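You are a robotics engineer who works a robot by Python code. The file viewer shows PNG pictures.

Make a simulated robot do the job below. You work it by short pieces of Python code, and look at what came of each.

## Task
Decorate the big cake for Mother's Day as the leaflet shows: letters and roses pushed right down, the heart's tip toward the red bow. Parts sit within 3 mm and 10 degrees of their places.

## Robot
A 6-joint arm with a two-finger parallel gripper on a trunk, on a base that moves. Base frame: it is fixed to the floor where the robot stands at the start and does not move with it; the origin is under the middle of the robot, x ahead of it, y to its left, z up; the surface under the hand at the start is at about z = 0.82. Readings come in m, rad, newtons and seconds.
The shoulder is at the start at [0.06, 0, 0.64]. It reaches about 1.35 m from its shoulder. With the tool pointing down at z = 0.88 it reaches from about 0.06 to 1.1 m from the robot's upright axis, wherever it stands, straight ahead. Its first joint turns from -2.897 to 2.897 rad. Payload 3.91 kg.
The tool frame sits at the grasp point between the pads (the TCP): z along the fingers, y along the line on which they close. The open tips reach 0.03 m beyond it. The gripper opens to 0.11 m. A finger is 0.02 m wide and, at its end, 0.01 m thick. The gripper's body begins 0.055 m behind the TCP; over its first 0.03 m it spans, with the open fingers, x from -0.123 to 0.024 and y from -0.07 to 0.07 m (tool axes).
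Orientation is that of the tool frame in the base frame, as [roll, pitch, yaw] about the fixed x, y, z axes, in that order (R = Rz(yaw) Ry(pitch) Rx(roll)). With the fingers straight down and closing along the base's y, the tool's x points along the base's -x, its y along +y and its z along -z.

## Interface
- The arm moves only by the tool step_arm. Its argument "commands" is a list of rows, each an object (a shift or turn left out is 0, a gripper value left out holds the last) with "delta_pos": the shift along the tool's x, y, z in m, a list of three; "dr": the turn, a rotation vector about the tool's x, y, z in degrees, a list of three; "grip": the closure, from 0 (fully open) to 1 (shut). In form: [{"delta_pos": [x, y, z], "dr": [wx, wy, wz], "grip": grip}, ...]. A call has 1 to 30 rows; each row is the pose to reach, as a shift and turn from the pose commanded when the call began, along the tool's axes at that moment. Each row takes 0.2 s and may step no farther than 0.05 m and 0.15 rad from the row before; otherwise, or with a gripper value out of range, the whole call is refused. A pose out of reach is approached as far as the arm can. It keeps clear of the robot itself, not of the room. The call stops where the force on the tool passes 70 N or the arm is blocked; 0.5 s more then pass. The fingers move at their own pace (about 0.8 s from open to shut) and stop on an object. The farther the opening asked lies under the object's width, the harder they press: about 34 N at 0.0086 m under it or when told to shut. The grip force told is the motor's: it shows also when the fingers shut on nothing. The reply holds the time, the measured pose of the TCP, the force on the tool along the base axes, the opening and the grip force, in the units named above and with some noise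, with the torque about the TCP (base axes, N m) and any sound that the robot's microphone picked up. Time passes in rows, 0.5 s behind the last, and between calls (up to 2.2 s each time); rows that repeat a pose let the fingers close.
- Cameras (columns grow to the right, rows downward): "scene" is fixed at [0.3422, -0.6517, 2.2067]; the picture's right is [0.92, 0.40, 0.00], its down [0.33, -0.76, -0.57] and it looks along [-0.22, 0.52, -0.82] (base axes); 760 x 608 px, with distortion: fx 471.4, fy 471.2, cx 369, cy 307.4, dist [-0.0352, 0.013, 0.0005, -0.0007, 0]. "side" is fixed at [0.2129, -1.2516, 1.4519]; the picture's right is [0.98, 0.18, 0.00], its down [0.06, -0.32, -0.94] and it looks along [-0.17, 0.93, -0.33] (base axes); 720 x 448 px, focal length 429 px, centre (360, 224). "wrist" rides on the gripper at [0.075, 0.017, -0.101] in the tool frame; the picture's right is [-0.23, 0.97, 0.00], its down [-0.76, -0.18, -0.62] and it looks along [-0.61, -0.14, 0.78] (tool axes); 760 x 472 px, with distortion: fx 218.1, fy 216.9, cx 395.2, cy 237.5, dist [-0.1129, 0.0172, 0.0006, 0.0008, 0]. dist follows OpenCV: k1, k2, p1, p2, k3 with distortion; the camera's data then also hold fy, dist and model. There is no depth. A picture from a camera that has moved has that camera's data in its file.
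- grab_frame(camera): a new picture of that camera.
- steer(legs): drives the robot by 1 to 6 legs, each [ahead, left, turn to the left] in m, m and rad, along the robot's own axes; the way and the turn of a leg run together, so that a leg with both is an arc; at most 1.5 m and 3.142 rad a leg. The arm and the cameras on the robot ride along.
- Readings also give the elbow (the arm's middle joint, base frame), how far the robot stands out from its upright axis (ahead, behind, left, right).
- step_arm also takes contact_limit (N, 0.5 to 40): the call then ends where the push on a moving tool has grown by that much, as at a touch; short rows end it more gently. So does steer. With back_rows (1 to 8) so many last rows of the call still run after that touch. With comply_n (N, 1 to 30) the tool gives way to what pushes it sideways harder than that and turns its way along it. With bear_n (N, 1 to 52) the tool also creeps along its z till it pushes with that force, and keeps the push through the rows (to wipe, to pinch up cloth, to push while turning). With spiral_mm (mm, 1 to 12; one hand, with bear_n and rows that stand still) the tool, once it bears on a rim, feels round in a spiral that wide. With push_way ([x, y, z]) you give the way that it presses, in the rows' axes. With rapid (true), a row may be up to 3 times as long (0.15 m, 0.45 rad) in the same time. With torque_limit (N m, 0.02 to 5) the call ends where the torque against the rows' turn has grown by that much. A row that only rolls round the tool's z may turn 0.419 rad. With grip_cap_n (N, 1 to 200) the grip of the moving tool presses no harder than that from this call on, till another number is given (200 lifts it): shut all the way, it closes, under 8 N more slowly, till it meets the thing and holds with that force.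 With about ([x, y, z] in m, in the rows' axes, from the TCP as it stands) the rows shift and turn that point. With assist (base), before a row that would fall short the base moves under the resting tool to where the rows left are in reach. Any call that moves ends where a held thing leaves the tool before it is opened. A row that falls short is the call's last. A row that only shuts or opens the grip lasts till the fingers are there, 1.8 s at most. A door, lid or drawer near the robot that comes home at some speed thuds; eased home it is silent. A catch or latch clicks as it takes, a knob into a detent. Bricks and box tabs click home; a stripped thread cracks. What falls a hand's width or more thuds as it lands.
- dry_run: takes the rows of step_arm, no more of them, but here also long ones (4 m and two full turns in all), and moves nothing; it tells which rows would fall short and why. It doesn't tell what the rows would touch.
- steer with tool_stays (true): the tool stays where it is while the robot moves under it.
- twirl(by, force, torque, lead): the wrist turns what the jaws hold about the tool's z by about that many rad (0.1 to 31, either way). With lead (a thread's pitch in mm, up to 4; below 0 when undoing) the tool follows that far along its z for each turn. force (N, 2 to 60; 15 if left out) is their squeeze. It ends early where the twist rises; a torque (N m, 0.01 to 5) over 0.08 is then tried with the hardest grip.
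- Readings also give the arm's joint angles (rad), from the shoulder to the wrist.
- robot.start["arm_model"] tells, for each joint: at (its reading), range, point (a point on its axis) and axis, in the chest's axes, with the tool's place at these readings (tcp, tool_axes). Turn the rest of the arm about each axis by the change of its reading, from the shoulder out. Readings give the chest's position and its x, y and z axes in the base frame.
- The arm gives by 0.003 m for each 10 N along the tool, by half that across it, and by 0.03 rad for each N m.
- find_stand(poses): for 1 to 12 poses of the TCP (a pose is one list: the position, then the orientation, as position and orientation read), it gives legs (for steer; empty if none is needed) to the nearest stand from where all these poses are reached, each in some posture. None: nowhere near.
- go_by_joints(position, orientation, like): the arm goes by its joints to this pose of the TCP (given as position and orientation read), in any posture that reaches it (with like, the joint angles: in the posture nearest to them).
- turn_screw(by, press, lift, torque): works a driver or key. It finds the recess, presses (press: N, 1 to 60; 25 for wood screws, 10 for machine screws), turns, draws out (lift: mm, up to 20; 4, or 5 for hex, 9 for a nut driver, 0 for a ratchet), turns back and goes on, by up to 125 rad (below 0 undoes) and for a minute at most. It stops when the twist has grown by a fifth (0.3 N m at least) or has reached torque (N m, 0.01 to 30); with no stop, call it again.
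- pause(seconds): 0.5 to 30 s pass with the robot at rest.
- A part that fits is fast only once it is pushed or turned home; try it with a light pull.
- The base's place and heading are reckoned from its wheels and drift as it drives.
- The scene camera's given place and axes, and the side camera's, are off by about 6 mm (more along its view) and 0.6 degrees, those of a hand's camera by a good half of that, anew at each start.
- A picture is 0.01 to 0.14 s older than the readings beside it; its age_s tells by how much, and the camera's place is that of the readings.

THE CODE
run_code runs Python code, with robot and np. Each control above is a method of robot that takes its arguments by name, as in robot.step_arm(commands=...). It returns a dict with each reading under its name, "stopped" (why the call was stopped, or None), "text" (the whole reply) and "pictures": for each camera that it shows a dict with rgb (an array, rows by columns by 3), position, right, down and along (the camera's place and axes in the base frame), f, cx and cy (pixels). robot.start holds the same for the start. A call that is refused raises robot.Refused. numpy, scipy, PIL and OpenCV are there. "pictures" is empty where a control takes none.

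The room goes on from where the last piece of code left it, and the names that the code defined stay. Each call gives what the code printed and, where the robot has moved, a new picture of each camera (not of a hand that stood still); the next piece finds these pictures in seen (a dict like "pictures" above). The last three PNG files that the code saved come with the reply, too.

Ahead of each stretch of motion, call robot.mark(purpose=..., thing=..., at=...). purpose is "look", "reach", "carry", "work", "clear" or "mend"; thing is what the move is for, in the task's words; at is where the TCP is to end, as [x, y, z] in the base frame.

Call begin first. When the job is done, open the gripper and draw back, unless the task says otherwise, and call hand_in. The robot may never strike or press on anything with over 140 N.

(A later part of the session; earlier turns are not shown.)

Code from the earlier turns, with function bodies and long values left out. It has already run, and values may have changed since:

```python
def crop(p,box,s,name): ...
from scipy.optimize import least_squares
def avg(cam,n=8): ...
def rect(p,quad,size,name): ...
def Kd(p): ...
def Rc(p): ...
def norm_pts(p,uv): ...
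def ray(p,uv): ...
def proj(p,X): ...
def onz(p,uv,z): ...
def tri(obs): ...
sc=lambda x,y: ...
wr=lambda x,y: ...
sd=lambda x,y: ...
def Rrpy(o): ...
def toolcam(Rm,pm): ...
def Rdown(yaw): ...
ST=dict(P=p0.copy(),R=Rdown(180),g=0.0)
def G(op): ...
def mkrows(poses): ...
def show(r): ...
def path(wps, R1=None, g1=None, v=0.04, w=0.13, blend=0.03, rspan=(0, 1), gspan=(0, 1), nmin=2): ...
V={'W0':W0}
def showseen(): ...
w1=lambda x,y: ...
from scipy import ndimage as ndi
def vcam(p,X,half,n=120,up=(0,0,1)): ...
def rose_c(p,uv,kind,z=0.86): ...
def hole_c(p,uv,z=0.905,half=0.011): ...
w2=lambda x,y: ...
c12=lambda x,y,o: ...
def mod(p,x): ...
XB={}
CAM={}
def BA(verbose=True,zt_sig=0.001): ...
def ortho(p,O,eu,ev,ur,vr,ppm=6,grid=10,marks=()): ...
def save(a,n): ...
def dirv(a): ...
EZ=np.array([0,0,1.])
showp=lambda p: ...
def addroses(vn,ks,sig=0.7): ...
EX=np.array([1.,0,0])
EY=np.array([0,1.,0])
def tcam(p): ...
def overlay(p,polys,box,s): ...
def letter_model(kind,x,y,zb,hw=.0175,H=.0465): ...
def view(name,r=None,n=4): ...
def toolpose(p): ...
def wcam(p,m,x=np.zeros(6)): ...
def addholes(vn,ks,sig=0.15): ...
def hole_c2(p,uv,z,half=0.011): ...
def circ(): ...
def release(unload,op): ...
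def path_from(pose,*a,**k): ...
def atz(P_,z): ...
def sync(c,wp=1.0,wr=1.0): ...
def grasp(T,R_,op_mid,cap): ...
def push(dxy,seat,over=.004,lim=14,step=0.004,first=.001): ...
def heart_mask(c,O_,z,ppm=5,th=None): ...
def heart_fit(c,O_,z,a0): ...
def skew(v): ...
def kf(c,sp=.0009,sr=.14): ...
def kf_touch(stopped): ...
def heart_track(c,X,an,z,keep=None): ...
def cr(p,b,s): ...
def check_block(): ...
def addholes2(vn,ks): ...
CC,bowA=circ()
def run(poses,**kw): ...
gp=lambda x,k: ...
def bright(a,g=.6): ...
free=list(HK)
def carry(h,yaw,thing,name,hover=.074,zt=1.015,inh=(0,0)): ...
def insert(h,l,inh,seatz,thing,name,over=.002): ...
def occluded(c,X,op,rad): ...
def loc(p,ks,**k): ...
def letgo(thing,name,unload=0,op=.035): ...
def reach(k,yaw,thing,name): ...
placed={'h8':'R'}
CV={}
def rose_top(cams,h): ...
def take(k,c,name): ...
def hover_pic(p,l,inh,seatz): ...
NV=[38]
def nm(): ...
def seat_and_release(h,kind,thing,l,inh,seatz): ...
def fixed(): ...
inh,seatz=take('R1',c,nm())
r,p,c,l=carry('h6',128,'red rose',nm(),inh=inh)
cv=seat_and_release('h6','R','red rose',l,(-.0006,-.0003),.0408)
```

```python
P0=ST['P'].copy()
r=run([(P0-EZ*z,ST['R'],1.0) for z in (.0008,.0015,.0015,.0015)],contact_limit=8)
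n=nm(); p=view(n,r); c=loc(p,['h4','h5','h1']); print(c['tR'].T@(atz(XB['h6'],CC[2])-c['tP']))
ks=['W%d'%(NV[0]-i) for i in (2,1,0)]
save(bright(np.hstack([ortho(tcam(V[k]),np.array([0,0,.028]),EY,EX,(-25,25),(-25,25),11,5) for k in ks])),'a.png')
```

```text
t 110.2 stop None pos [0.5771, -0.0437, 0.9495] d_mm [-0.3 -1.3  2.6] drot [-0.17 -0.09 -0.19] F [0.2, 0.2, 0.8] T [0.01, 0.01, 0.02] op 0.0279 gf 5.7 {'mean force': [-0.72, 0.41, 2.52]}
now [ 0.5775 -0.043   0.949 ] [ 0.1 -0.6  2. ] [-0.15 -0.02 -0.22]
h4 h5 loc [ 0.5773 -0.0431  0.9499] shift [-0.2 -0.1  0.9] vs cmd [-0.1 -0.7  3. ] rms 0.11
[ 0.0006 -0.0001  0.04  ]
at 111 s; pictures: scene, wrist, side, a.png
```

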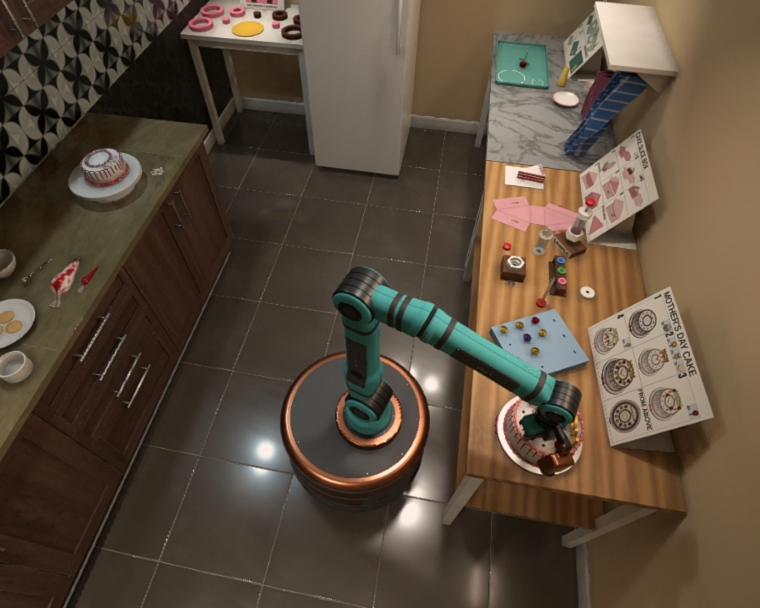

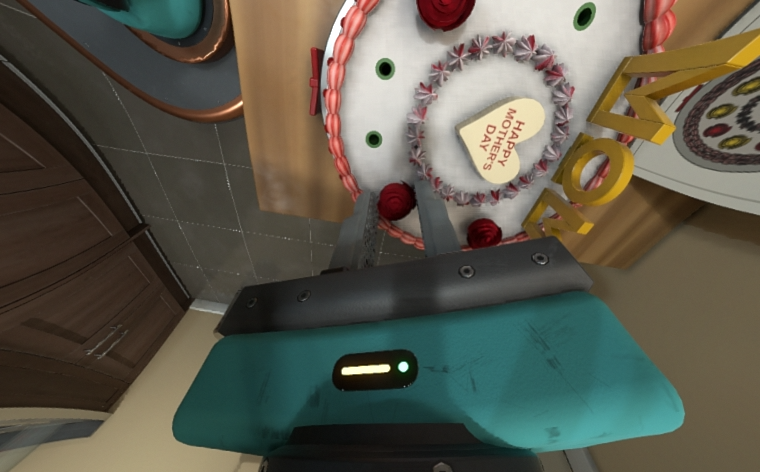

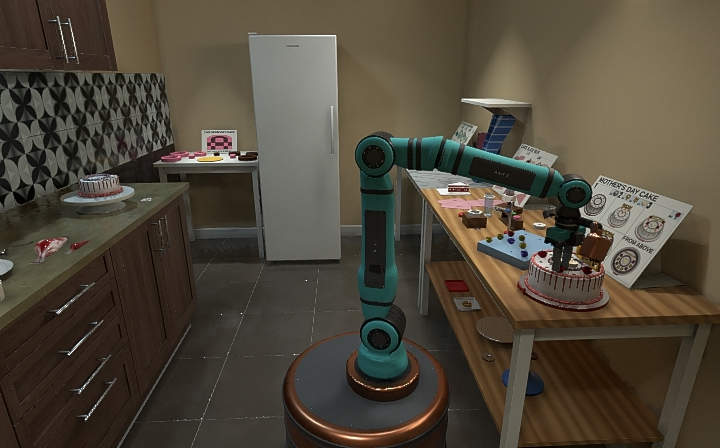

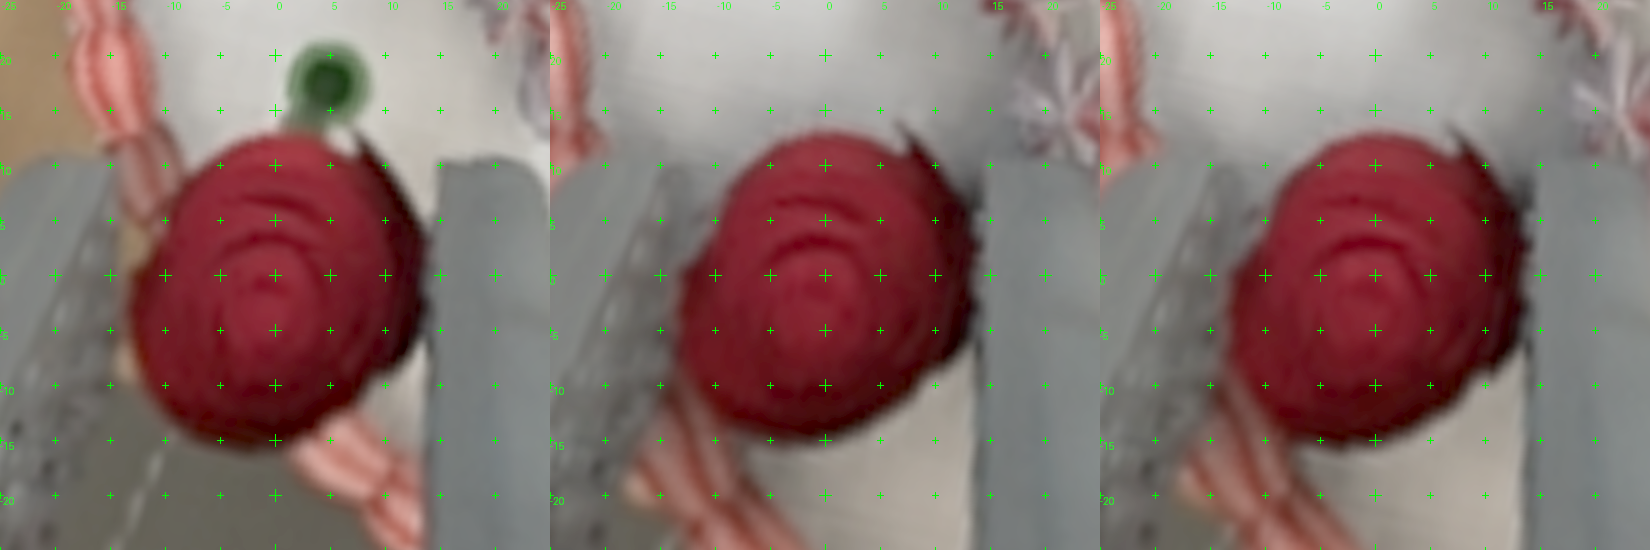

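```python
free.remove('h6'); placed['h6']='R'
n=nm(); cv=CV[n]=letgo('red rose',n,unload=.001)
p,c=reach('R3',150,'red rose',nm())
rose_top([cv]+fixed(),'h6')
crop(cv,(300,0,660,260),4,'a.png')
```

```text
t 112.3 stop None pos [0.5771, -0.0439, 0.9967] d_mm [-0.3 -1.5  1.7] drot [ 0.03 -0.24  0.09] F [0.0, 0.6, 0.6] T [0.02, 0.0, -0.02] op 0.0349 gf 0.0 {}
now [ 0.5764 -0.0438  0.9961] [-1.  -1.4  1.1] [ 0.07 -0.2   0.16]
h1 h4 h5 loc [ 0.5762 -0.0439  0.9964] shift [-0.1 -0.1  0.2] vs cmd [-1.2 -1.4  1.4] rms 0.13
kf innov [-1.2 -1.4  1.4] [ 0.07 -0.2   0.15] applied [-0.6 -0.8  1.1] [ 0.03 -0.08  0.05]
t 116.3 stop None pos [0.5103, 0.3881, 0.9176] d_mm [ 0.9  0.3 -0.6] drot [ 0.01  0.19 -0.11] F [0.0, -0.1, 0.3] T [0.02, 0.03, 0.01] op 0.0419 gf 0.2 {}
now [0.5101 0.3886 0.9172] [ 0.7  0.8 -1. ] [ 0.04  0.13 -0.16]
R3 Y1 Y2 Y3 loc [0.5099 0.3893 0.9177] shift [-0.2  0.7  0.5] vs cmd [ 0.6  1.5 -0.5] rms 0.15
kf innov [ 0.6  1.5 -0.5] [ 0.04  0.13 -0.16] applied [ 0.4  0.6 -0.2] [ 0.    0.03 -0.06]
rose R3 [0.5099 0.3884 0.8656] [0.1 0.2 0. ] 0.02541381665062832
24.8 21.1 21.1 h6 [ 1.5 -0.7 10.7] [array([ 0.3, -1. ]), array([-0.1,  0.4]), array([ 0. , -0.3])]
at 116 s; pictures: scene, wrist, side, a.png
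```

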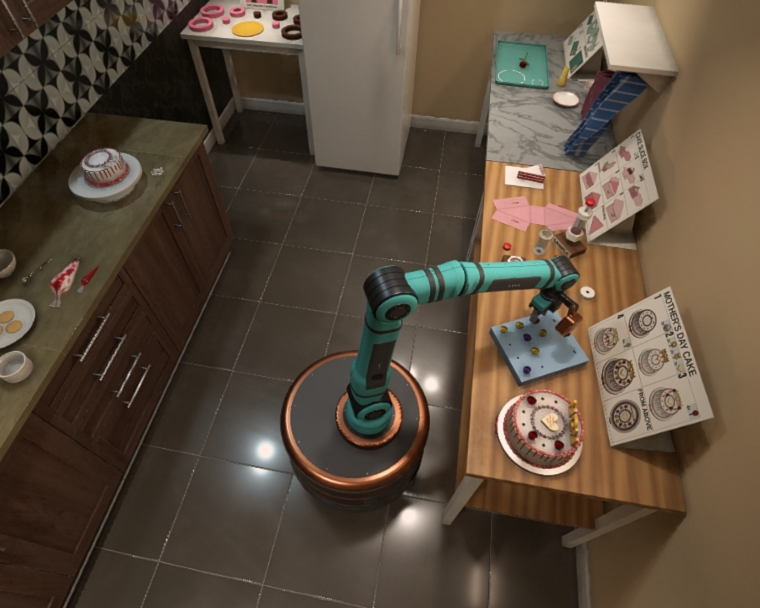

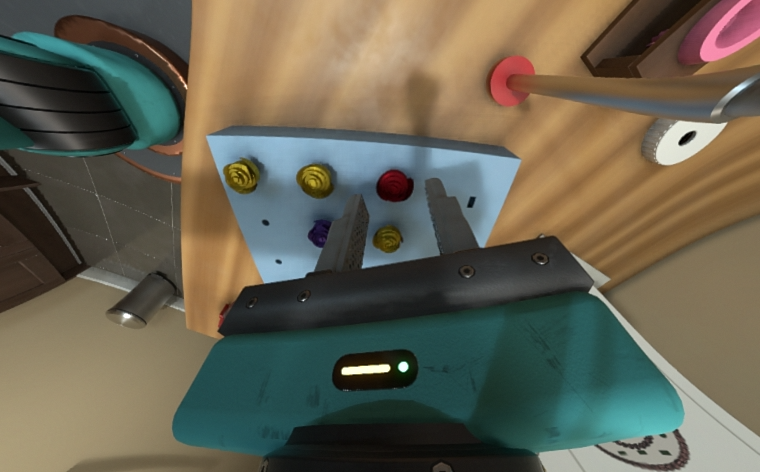

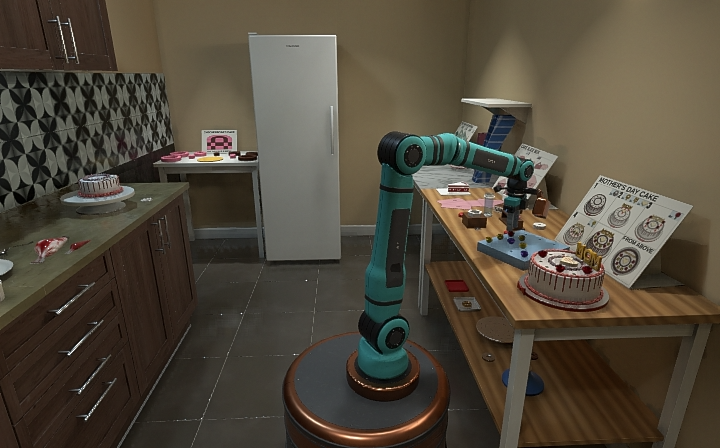

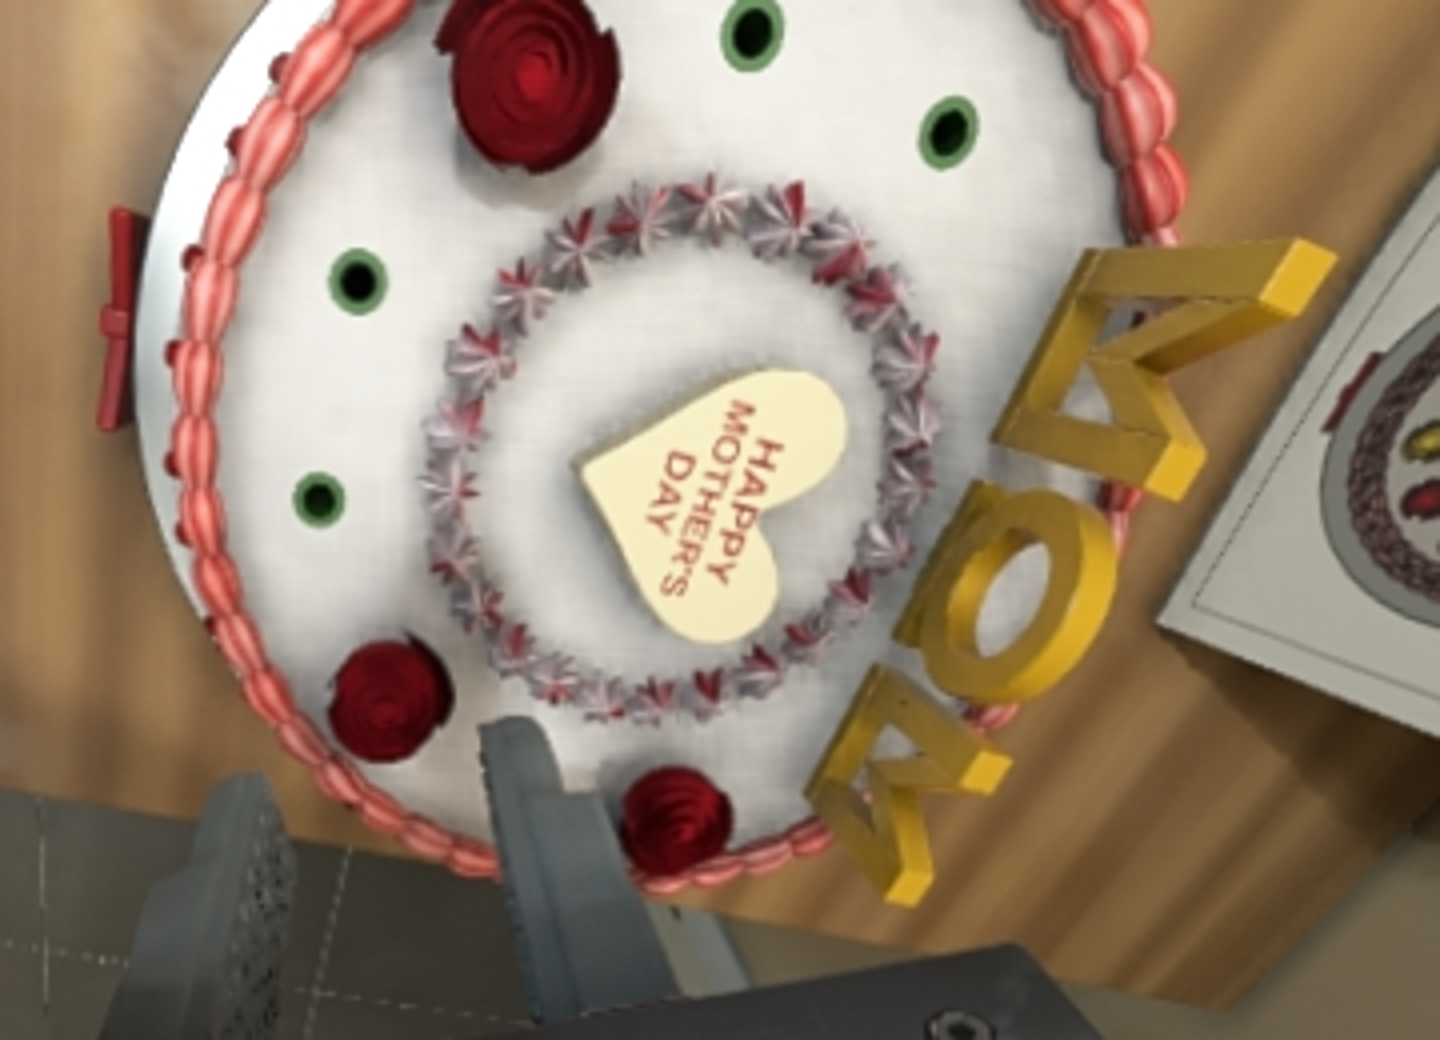

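```python
ZG=0.8925
inh,seatz=take('R3',c,nm()); seatz+=.0008
r,p,c,l=carry('h1',172,'red rose',nm(),inh=inh)
save(hover_pic(p,l,inh,seatz),'a.png')
```

```text
t 118.5 stop None pos [0.5089, 0.3868, 0.892] d_mm [-0.4 -0.6 -0.5] drot [-0.08  0.05  0.29] F [1.4, 1.9, -0.7] T [0.04, -0.05, 0.02] op 0.0279 gf 9.2 {'mean force': [0.18, 0.09, -0.14]}
now [0.5093 0.3871 0.8921] [-0.  -0.3 -0.4] [-0.05  0.02  0.24]
Y2 loc [0.5091 0.3874 0.8919] shift [-0.2  0.3 -0.2] vs cmd [-0.2 -0.  -0.6] rms 0.02
in hand by grid [-0.      0.0006  0.0264] by outline -0.0004884920027550318
t 122.5 stop None pos [0.6235, 0.0914, 0.9849] d_mm [ 1.6 -0.4  1. ] drot [ 0.09 -0.01  0.06] F [0.2, -0.8, -0.7] T [0.04, 0.0, -0.02] op 0.0279 gf 9.1 {}
now [0.6232 0.0916 0.9849] [ 1.3 -0.2  1. ] [0.1  0.02 0.06]
h2 h4 h5 h7 loc [0.6221 0.0914 0.9847] shift [-1.1 -0.2 -0.1] vs cmd [ 0.2 -0.4  0.9] rms 0.08
kf innov [ 0.2 -0.4  0.9] [ 0.11  0.01 -0.  ] applied [ 0.1 -0.1  0.3] [ 0.02 -0.   -0.  ]
hole in tool [-0.      0.      0.0749]
at 122 s; pictures: scene, wrist, side, a.png
```

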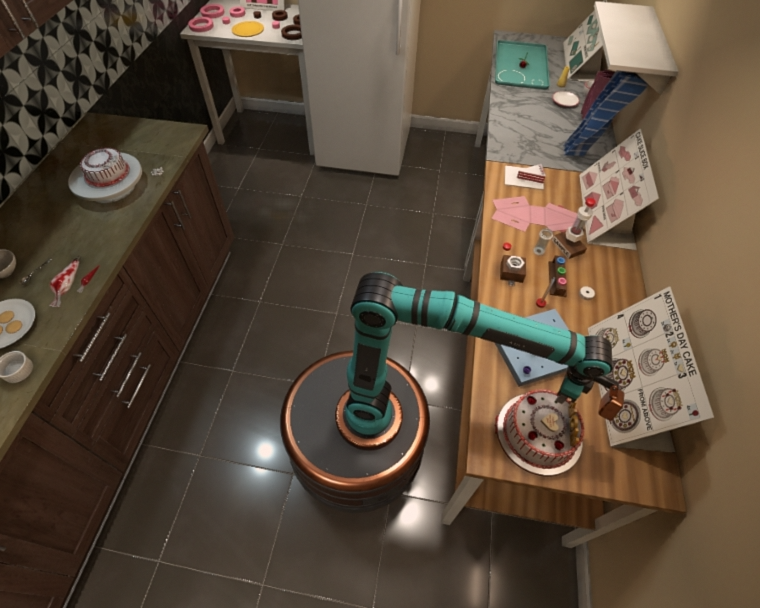

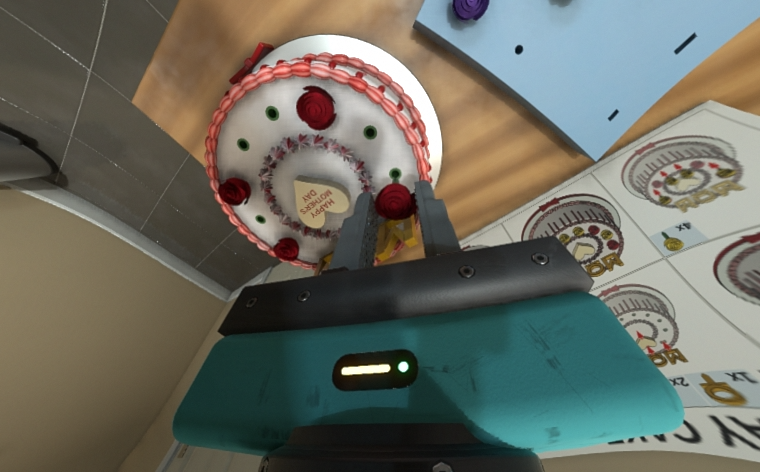

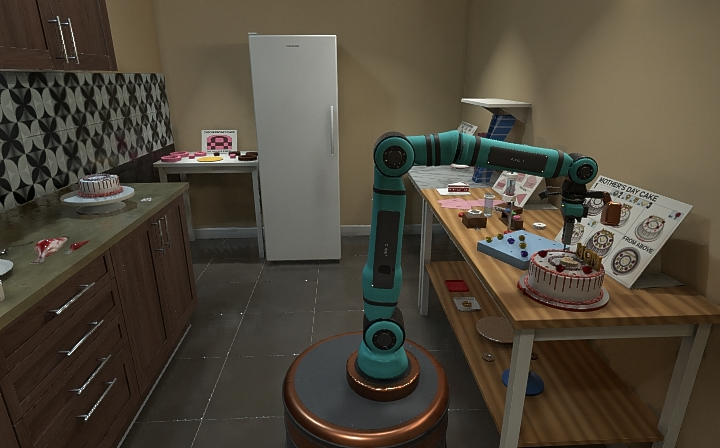

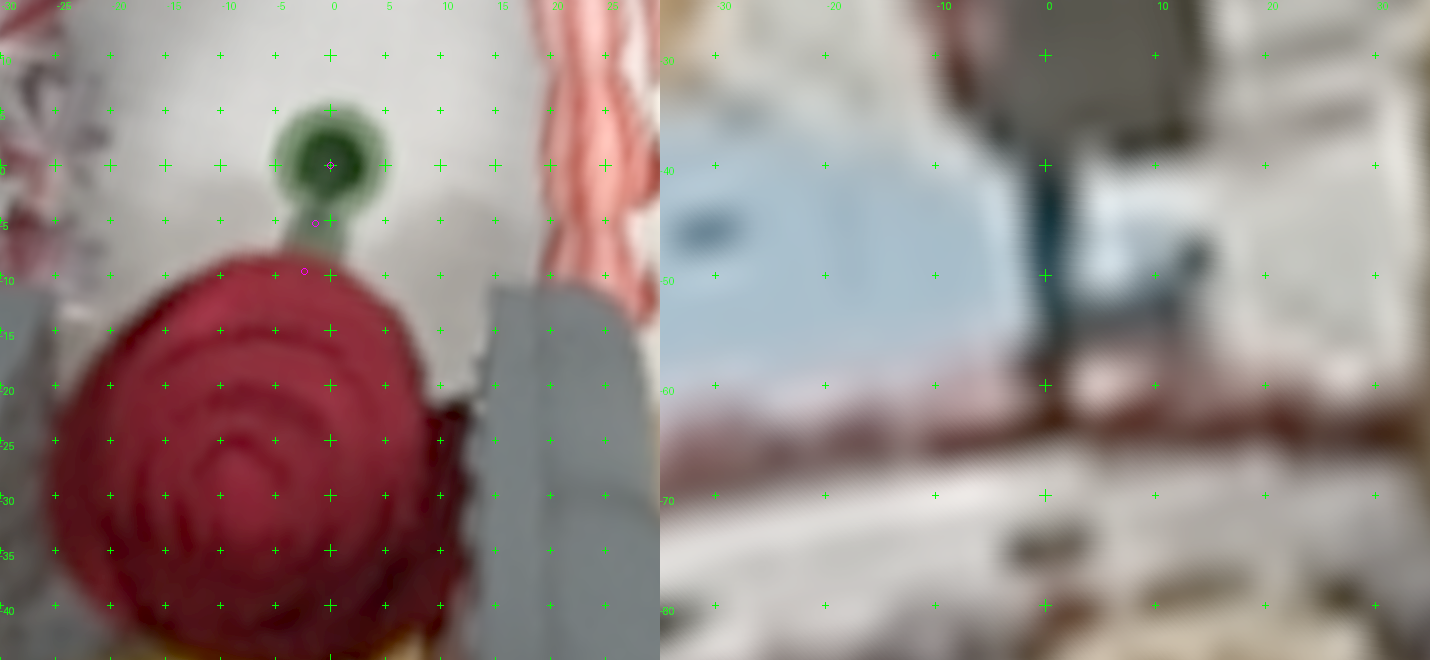

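```python
insert.__defaults__=(.003,)
cv=seat_and_release('h1','R','red rose',l,inh,seatz)
p,c=reach('Y4',182,'yellow rose',nm())
rose_top([cv]+fixed(),'h1')
crop(cv,(190,20,470,280),4,'a.png')
```

```text
t 126.0 stop None pos [0.6225, 0.0912, 0.9457] d_mm [ 0.7 -0.7  0.4] drot [ 0.   -0.    0.06] F [-0.3, 0.4, 0.9] T [0.01, 0.02, -0.04] op 0.0279 gf 8.4 {'mean force': [-1.38, 0.58, 5.3]}
now [0.6225 0.0922 0.9461] [0.7 0.3 0.7] [0.01 0.   0.03]
h2 h7 loc [0.6212 0.0911 0.9488] shift [-1.4 -1.   2.7] vs cmd [-0.6 -0.8  3.4] rms 0.08
hole in tool [-0.0009  0.0006  0.0389]
depth vs expected mm -0.1 F 5.3
t 130.0 stop None pos [0.6217, 0.0918, 0.9946] d_mm [-0.1 -0.1 -0.4] drot [ 0.   -0.    0.06] F [-0.2, 0.5, -0.8] T [0.01, 0.02, 0.01] op 0.0348 gf 0.1 {}
now [0.6216 0.0924 0.9943] [-0.2  0.5 -0.7] [0.03 0.05 0.05]
h2 h4 h5 h7 loc [0.6218 0.0919 0.9947] shift [ 0.1 -0.5  0.4] vs cmd [-0.  -0.  -0.3] rms 0.09
kf innov [-0.  -0.  -0.3] [ 0.03  0.02 -0.09] applied [-0.  -0.  -0.2] [ 0.01  0.01 -0.03]
t 132.6 stop None pos [0.5354, 0.2697, 0.917] d_mm [ 0.6  1.4 -0.5] drot [ 0.14  0.18 -0.08] F [-0.5, 0.1, 0.7] T [0.02, 0.02, 0.02] op 0.0439 gf 0.1 {}
now [0.5348 0.2704 0.9171] [ 0.   2.1 -0.4] [ 0.09  0.16 -0.04]
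Y2 Y3 Y4 P1 P2 loc [0.5347 0.2689 0.9166] shift [-0.2 -1.5 -0.5] vs cmd [-0.2  0.6 -0.9] rms 0.33
kf innov [-0.2  0.6 -0.9] [ 0.08  0.16 -0.08] applied [-0.1  0.3 -0.4] [ 0.02  0.04 -0.02]
rose Y4 [0.5349 0.2685 0.8655] [ 0.6 -0.2  0. ] 0.025095241746743772
25.3 24.7 20.7 h1 [ 1.2  1.2 11.1] [array([ 1.7, -0.4]), array([-0.2,  0.8]), array([-0.1, -0.5])]
at 133 s; pictures: scene, wrist, side, a.png
```

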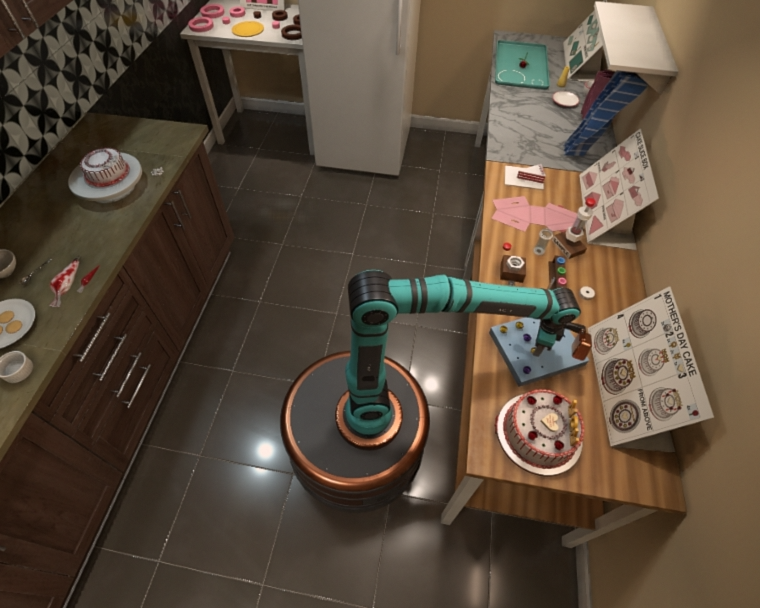

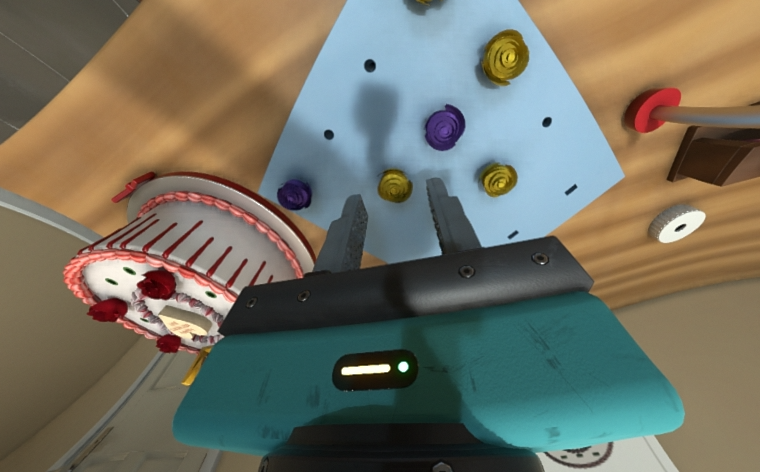

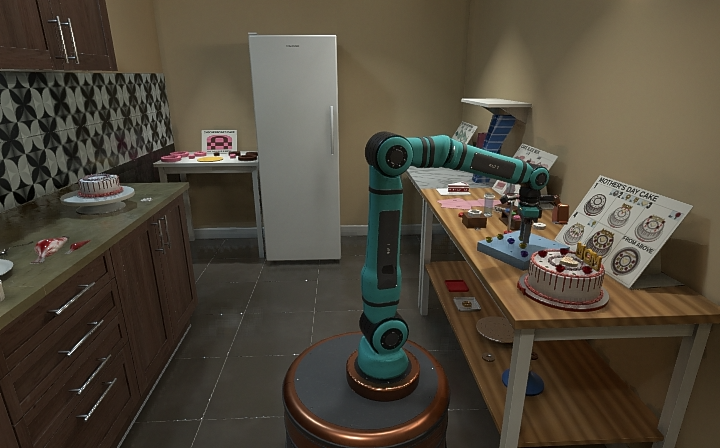

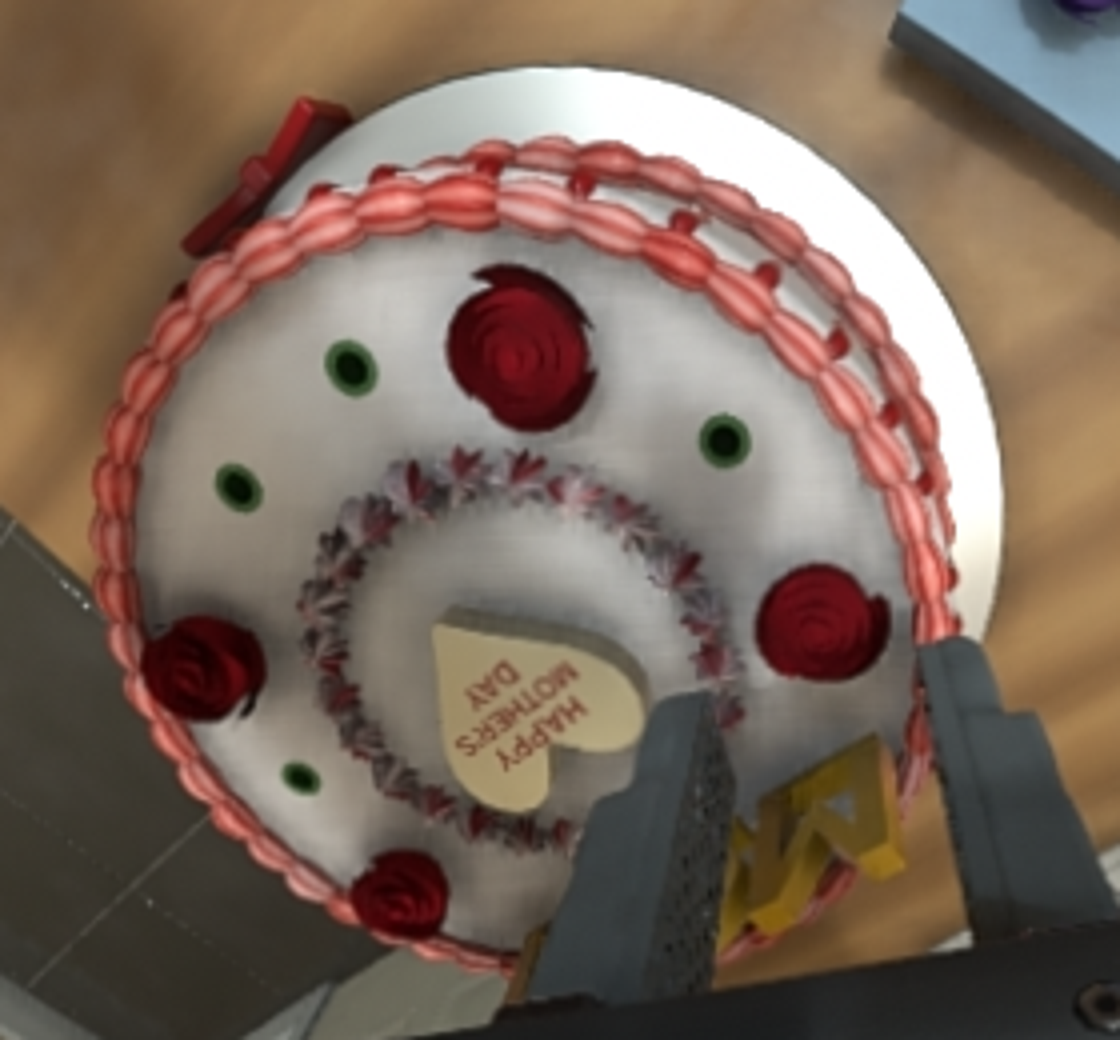

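```python
def rim(p,l):
    tc=tcam(p); cen=np.array(l[:2]); ang=np.radians(np.arange(-105,106,7.5)); rr=np.linspace(.004,.0085,46)
    for it in range(4):
        E=[]
        for a in ang:
            d=np.array([np.cos(a),np.sin(a)]); Q=np.c_[cen+rr[:,None]*d,0*rr+l[2]]; m=proj(tc,Q)
            v=ndi.map_coordinates(p['rgb'][...,0].astype(float),[m[:,1],m[:,0]],order=1); bg=np.median(v[-12:]); i=np.where(v<.72*bg)[0]
            i=i.max() if len(i) else 0; E.append(cen+rr[i]*d)
        E=np.array(E); s=least_squares(lambda x:(np.hypot(*(E-x/1000).T)-.00525)*1000,cen*1000,loss='soft_l1',f_scale=.2); cen=s.x/1000
    print('rim',cen,'vs',l,'rms',np.sqrt(np.mean(s.fun**2)).round(2)); return np.r_[cen,l[2]]
inh,seatz=take('Y4',c,nm()); seatz+=.0008
r,p,c,l=carry('h2',194,'yellow rose',nm(),inh=inh)
l=rim(p,l)
save(hover_pic(p,l,inh,seatz),'a.png')
```

```text
t 134.4 stop None pos [0.5344, 0.2673, 0.8926] d_mm [-0.5 -0.8  0.1] drot [ 0.09 -0.05 -0.08] F [0.9, 2.2, 1.9] T [0.04, 0.02, 0.0] op 0.0275 gf 6.5 {'mean force': [0.01, 0.27, 0.73]}
now [0.5351 0.268  0.893 ] [ 0.2 -0.1  0.5] [ 0.07 -0.06 -0.11]
Y3 loc [0.5348 0.2672 0.8924] shift [-0.3 -0.8 -0.6] vs cmd [-0.1 -0.9 -0.1] rms 0.04
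in hand by grid [-0.0001  0.0011  0.0269] by outline -0.0008600245514287824
t 137.4 stop None pos [0.5839, 0.0839, 0.9844] d_mm [ 1.2 -2.   0.5] drot [-0.07 -0.08  0.13] F [0.8, 1.2, 0.8] T [0.01, -0.01, 0.02] op 0.0275 gf 6.1 {}
now [0.5838 0.0843 0.9839] [ 1.1 -1.6  0.1] [-0.09 -0.07  0.13]
h4 h5 h7 loc [0.5831 0.0839 0.9837] shift [-0.7 -0.3 -0.3] vs cmd [ 0.4 -1.9 -0.2] rms 0.08
kf innov [ 0.4 -1.9 -0.2] [-0.1  -0.08  0.1 ] applied [ 0.1 -0.6 -0.1] [-0.02 -0.02  0.02]
hole in tool [-0.0005  0.0019  0.0738]
rim [-0.0001  0.002 ] vs [-0.0005  0.0019  0.0738] rms 0.1
at 137 s; pictures: scene, wrist, side, a.png
```

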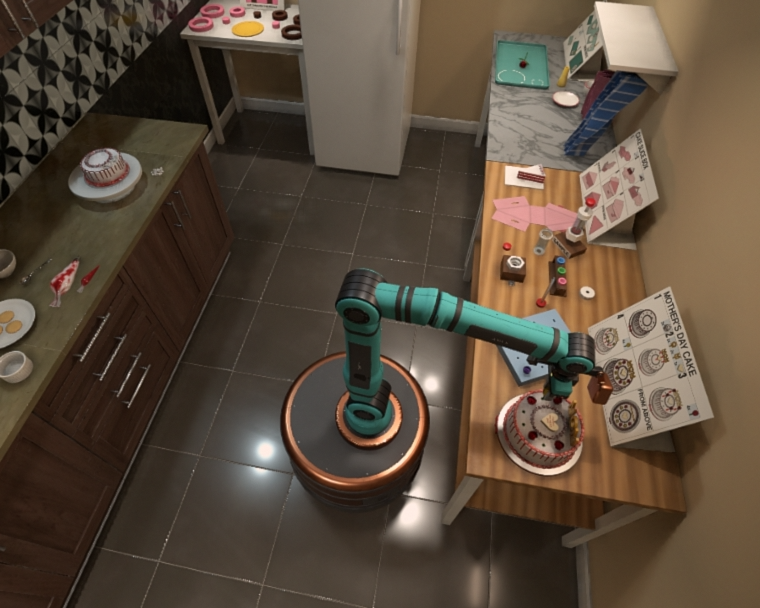

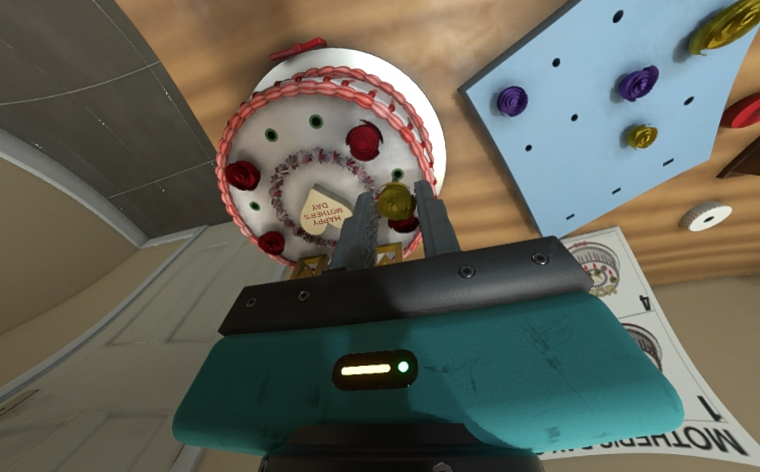

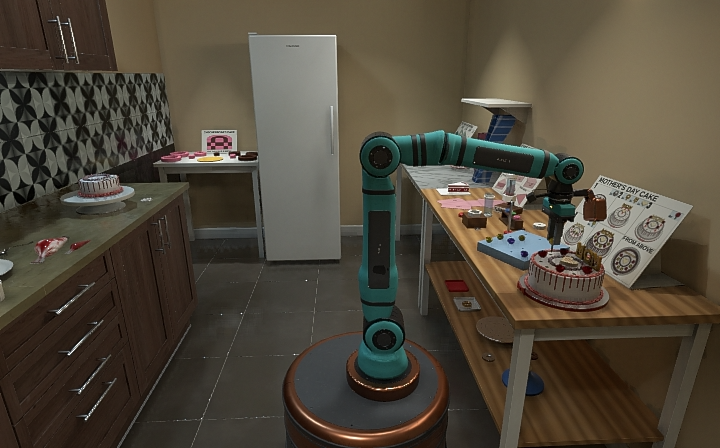

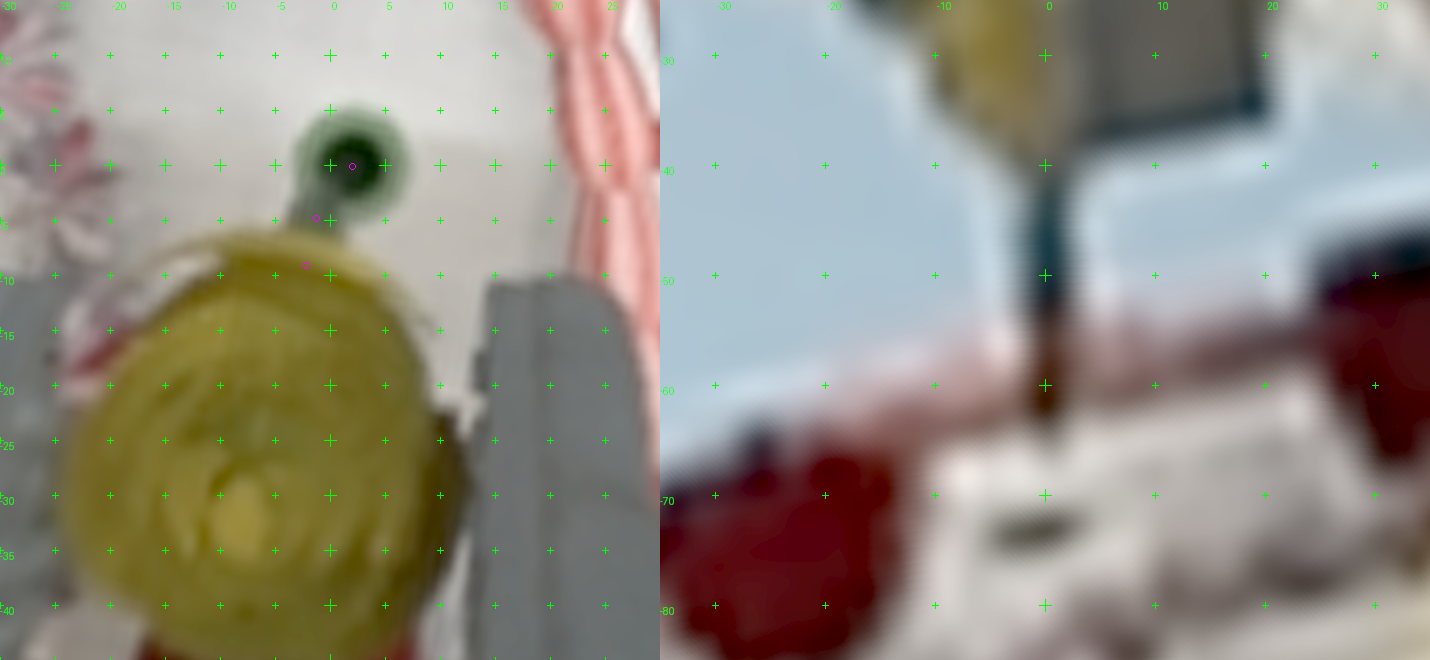

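```python
cv=seat_and_release('h2','Y','yellow rose',l,inh,seatz)
p,c=reach('Y3',180,'yellow rose',nm())
rose_top([cv]+fixed(),'h2')
crop(cv,(190,20,470,280),4,'a.png')
```

```text
t 140.6 stop None pos [0.5844, 0.0866, 0.9473] d_mm [ 2.2 -0.3  0.8] drot [0.05 0.03 0.16] F [-0.3, -1.4, 1.2] T [-0.01, -0.04, 0.02] op 0.0275 gf 6.1 {'mean force': [-0.97, -0.67, 4.15]}
now [0.5839 0.0869 0.9475] [ 1.8 -0.   0.9] [0.05 0.02 0.14]
h4 h5 h7 loc [0.5825 0.0863 0.9488] shift [-1.4 -0.6  1.3] vs cmd [ 0.4 -0.6  2.2] rms 0.08
hole in tool [-0.0006 -0.0007  0.0389]
depth vs expected mm -0.6 F 4.15
t 142.5 stop None pos [0.5835, 0.0857, 0.9971] d_mm [ 1.3 -1.2  2.1] drot [0.05 0.03 0.1 ] F [0.1, 0.2, 0.5] T [-0.01, 0.0, 0.02] op 0.0346 gf 0.0 {}
now [0.5831 0.0862 0.9969] [ 1.  -0.6  1.9] [-0.01 -0.06  0.15]
h4 h5 h7 loc [0.5825 0.0857 0.9956] shift [-0.6 -0.6 -1.3] vs cmd [ 0.4 -1.2  0.6] rms 0.07
kf innov [ 0.4 -1.2  0.6] [-0.01 -0.06  0.11] applied [ 0.2 -0.7  0.5] [-0.   -0.02  0.04]
t 146.0 stop None pos [0.543, 0.348, 0.9189] d_mm [-1.5  0.3  1.4] drot [-0.26 -0.06  0.38] F [-0.8, 0.1, 0.2] T [0.0, -0.01, -0.02] op 0.0429 gf 0.1 {}
now [0.5436 0.3484 0.9185] [-1.   0.7  1. ] [-0.29 -0.03  0.35]
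Y3 P1 P2 loc [0.5431 0.3481 0.9188] shift [-0.4 -0.3  0.3] vs cmd [-1.4  0.4  1.3] rms 0.45
kf innov [-1.4  0.4  1.3] [-0.29 -0.04  0.24] applied [-0.8  0.1  0.5] [-0.05 -0.    0.08]
rose Y3 [0.5438 0.3481 0.8654] [-0.2  0.3  0. ] 0.02558834570424703
25.1 26.6 25.5 h2 [-2.3  3.3  8.3] [array([ 2.7, -4. ]), array([-0.5,  0.8]), array([ 1.4, -0.7])]
at 146 s; pictures: scene, wrist, side, a.png
```

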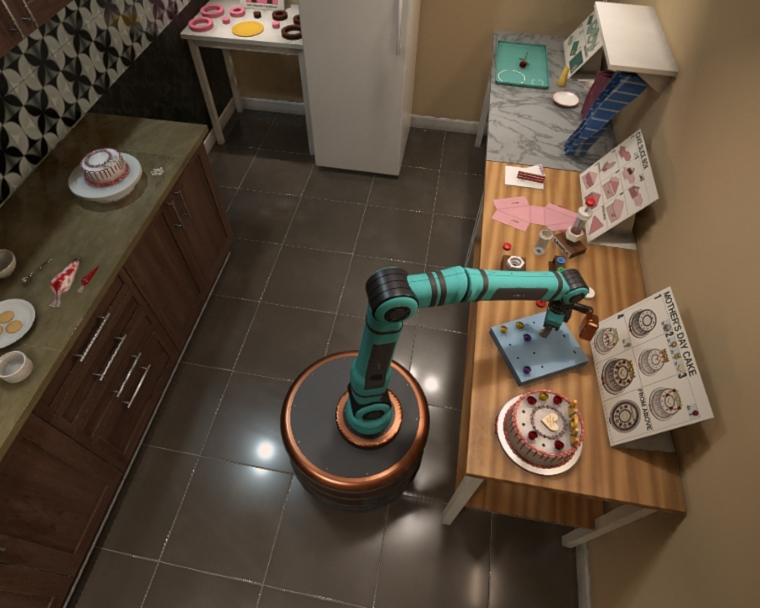

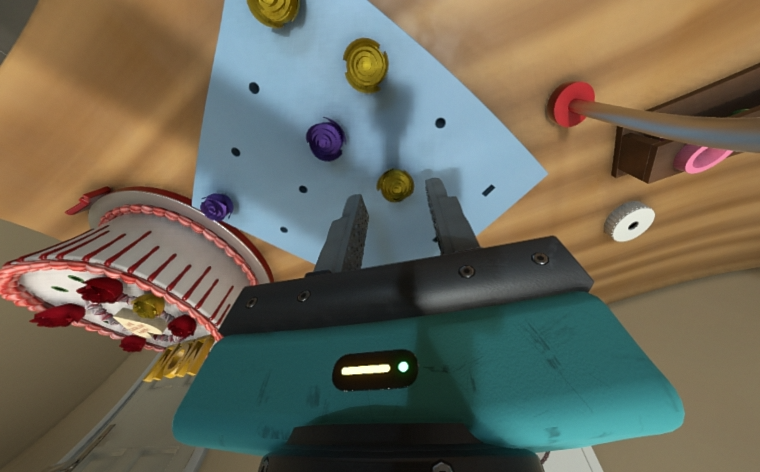

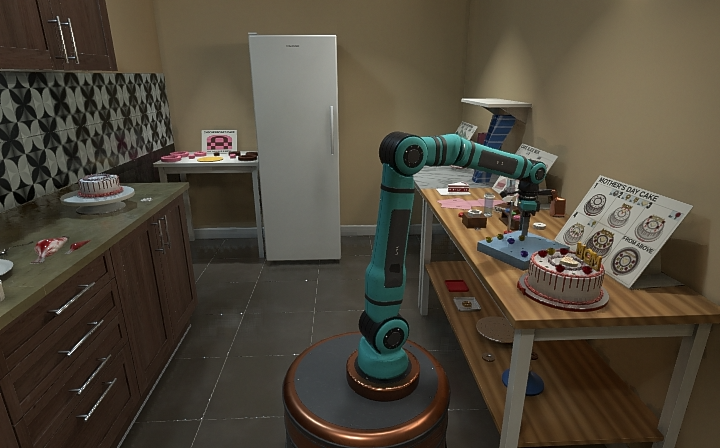

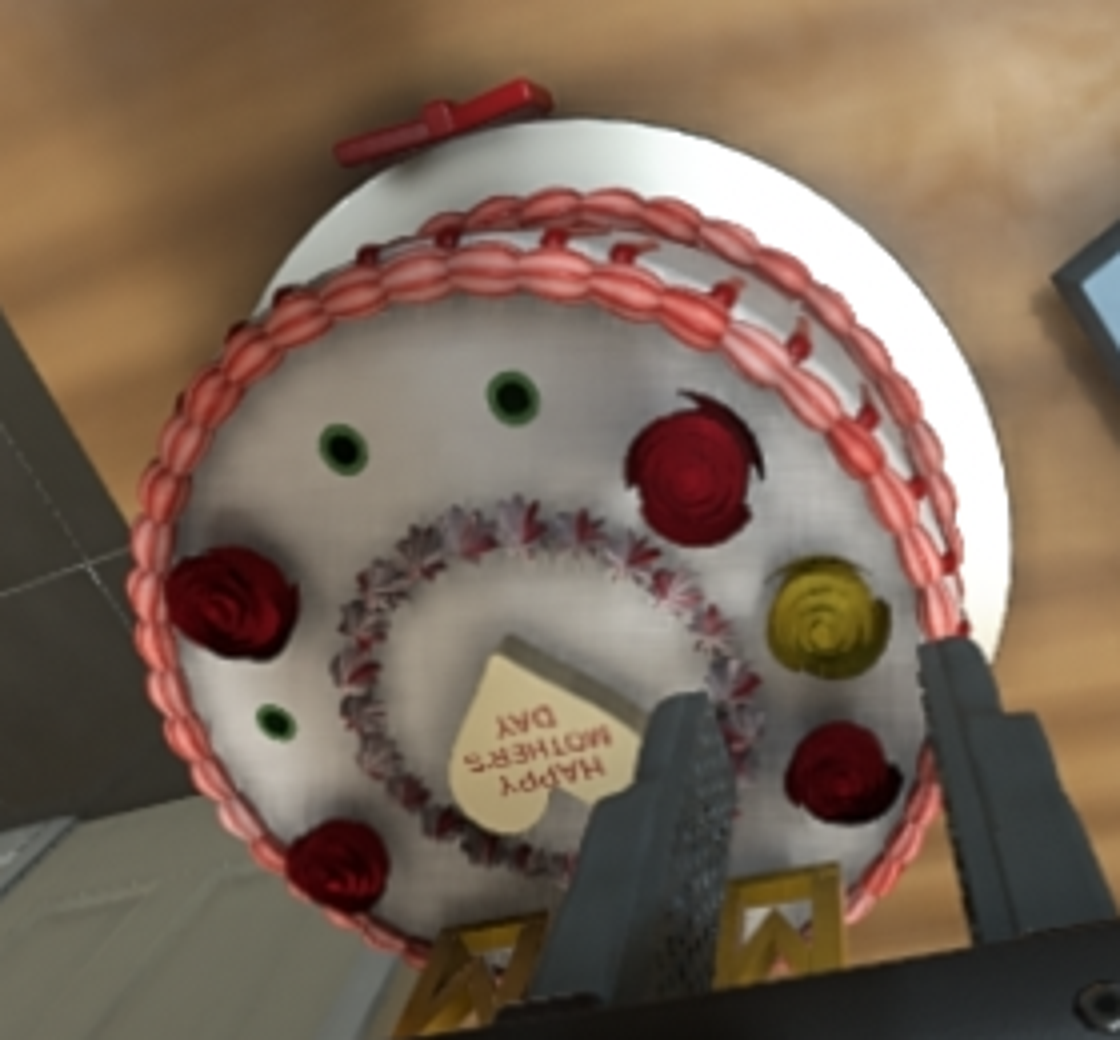

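```python
inh,seatz=take('Y3',c,nm()); seatz+=.0006
r,p,c,l=carry('h7',171,'yellow rose',nm(),inh=inh)
l=rim(p,l)
save(hover_pic(p,l,inh,seatz),'a.png')
```

```text
t 148.3 stop None pos [0.5455, 0.3478, 0.8924] d_mm [ 0.7  0.2 -0.1] drot [-0.15 -0.    0.03] F [1.1, 0.1, -0.2] T [-0.02, -0.04, 0.04] op 0.028 gf 8.4 {'mean force': [0.01, -0.29, 0.09]}
now [0.5453 0.3481 0.8918] [ 0.5  0.5 -0.7] [-0.18 -0.06  0.02]
P1 P2 loc [0.5448 0.3484 0.8928] shift [-0.5  0.3  1.1] vs cmd [-0.   0.8  0.3] rms 0.11
in hand by grid [ 0.0003 -0.0006  0.0273] by outline -0.0003488837542306691
t 153.9 stop None pos [0.6176, -0.0512, 0.9838] d_mm [ 2.8  1.2 -0.1] drot [-0.21 -0.02 -0.03] F [0.4, 0.9, -0.4] T [0.0, -0.01, 0.04] op 0.028 gf 8.5 {}
now [ 0.6168 -0.0506  0.9834] [ 2.   1.8 -0.5] [-0.21 -0.06 -0.07]
h4 h5 loc [ 0.6153 -0.0516  0.9828] shift [-1.4 -0.9 -0.6] vs cmd [ 0.6  0.9 -1.1] rms 0.06
kf innov [ 0.6  0.9 -1.1] [-0.21 -0.06 -0.04] applied [ 0.2  0.3 -0.3] [-0.03 -0.01  0.  ]
hole in tool [ 0.0005 -0.0009  0.0729]
rim [ 0.0007 -0.0006] vs [ 0.0005 -0.0009  0.0729] rms 0.08
at 154 s; pictures: scene, wrist, side, a.png
```

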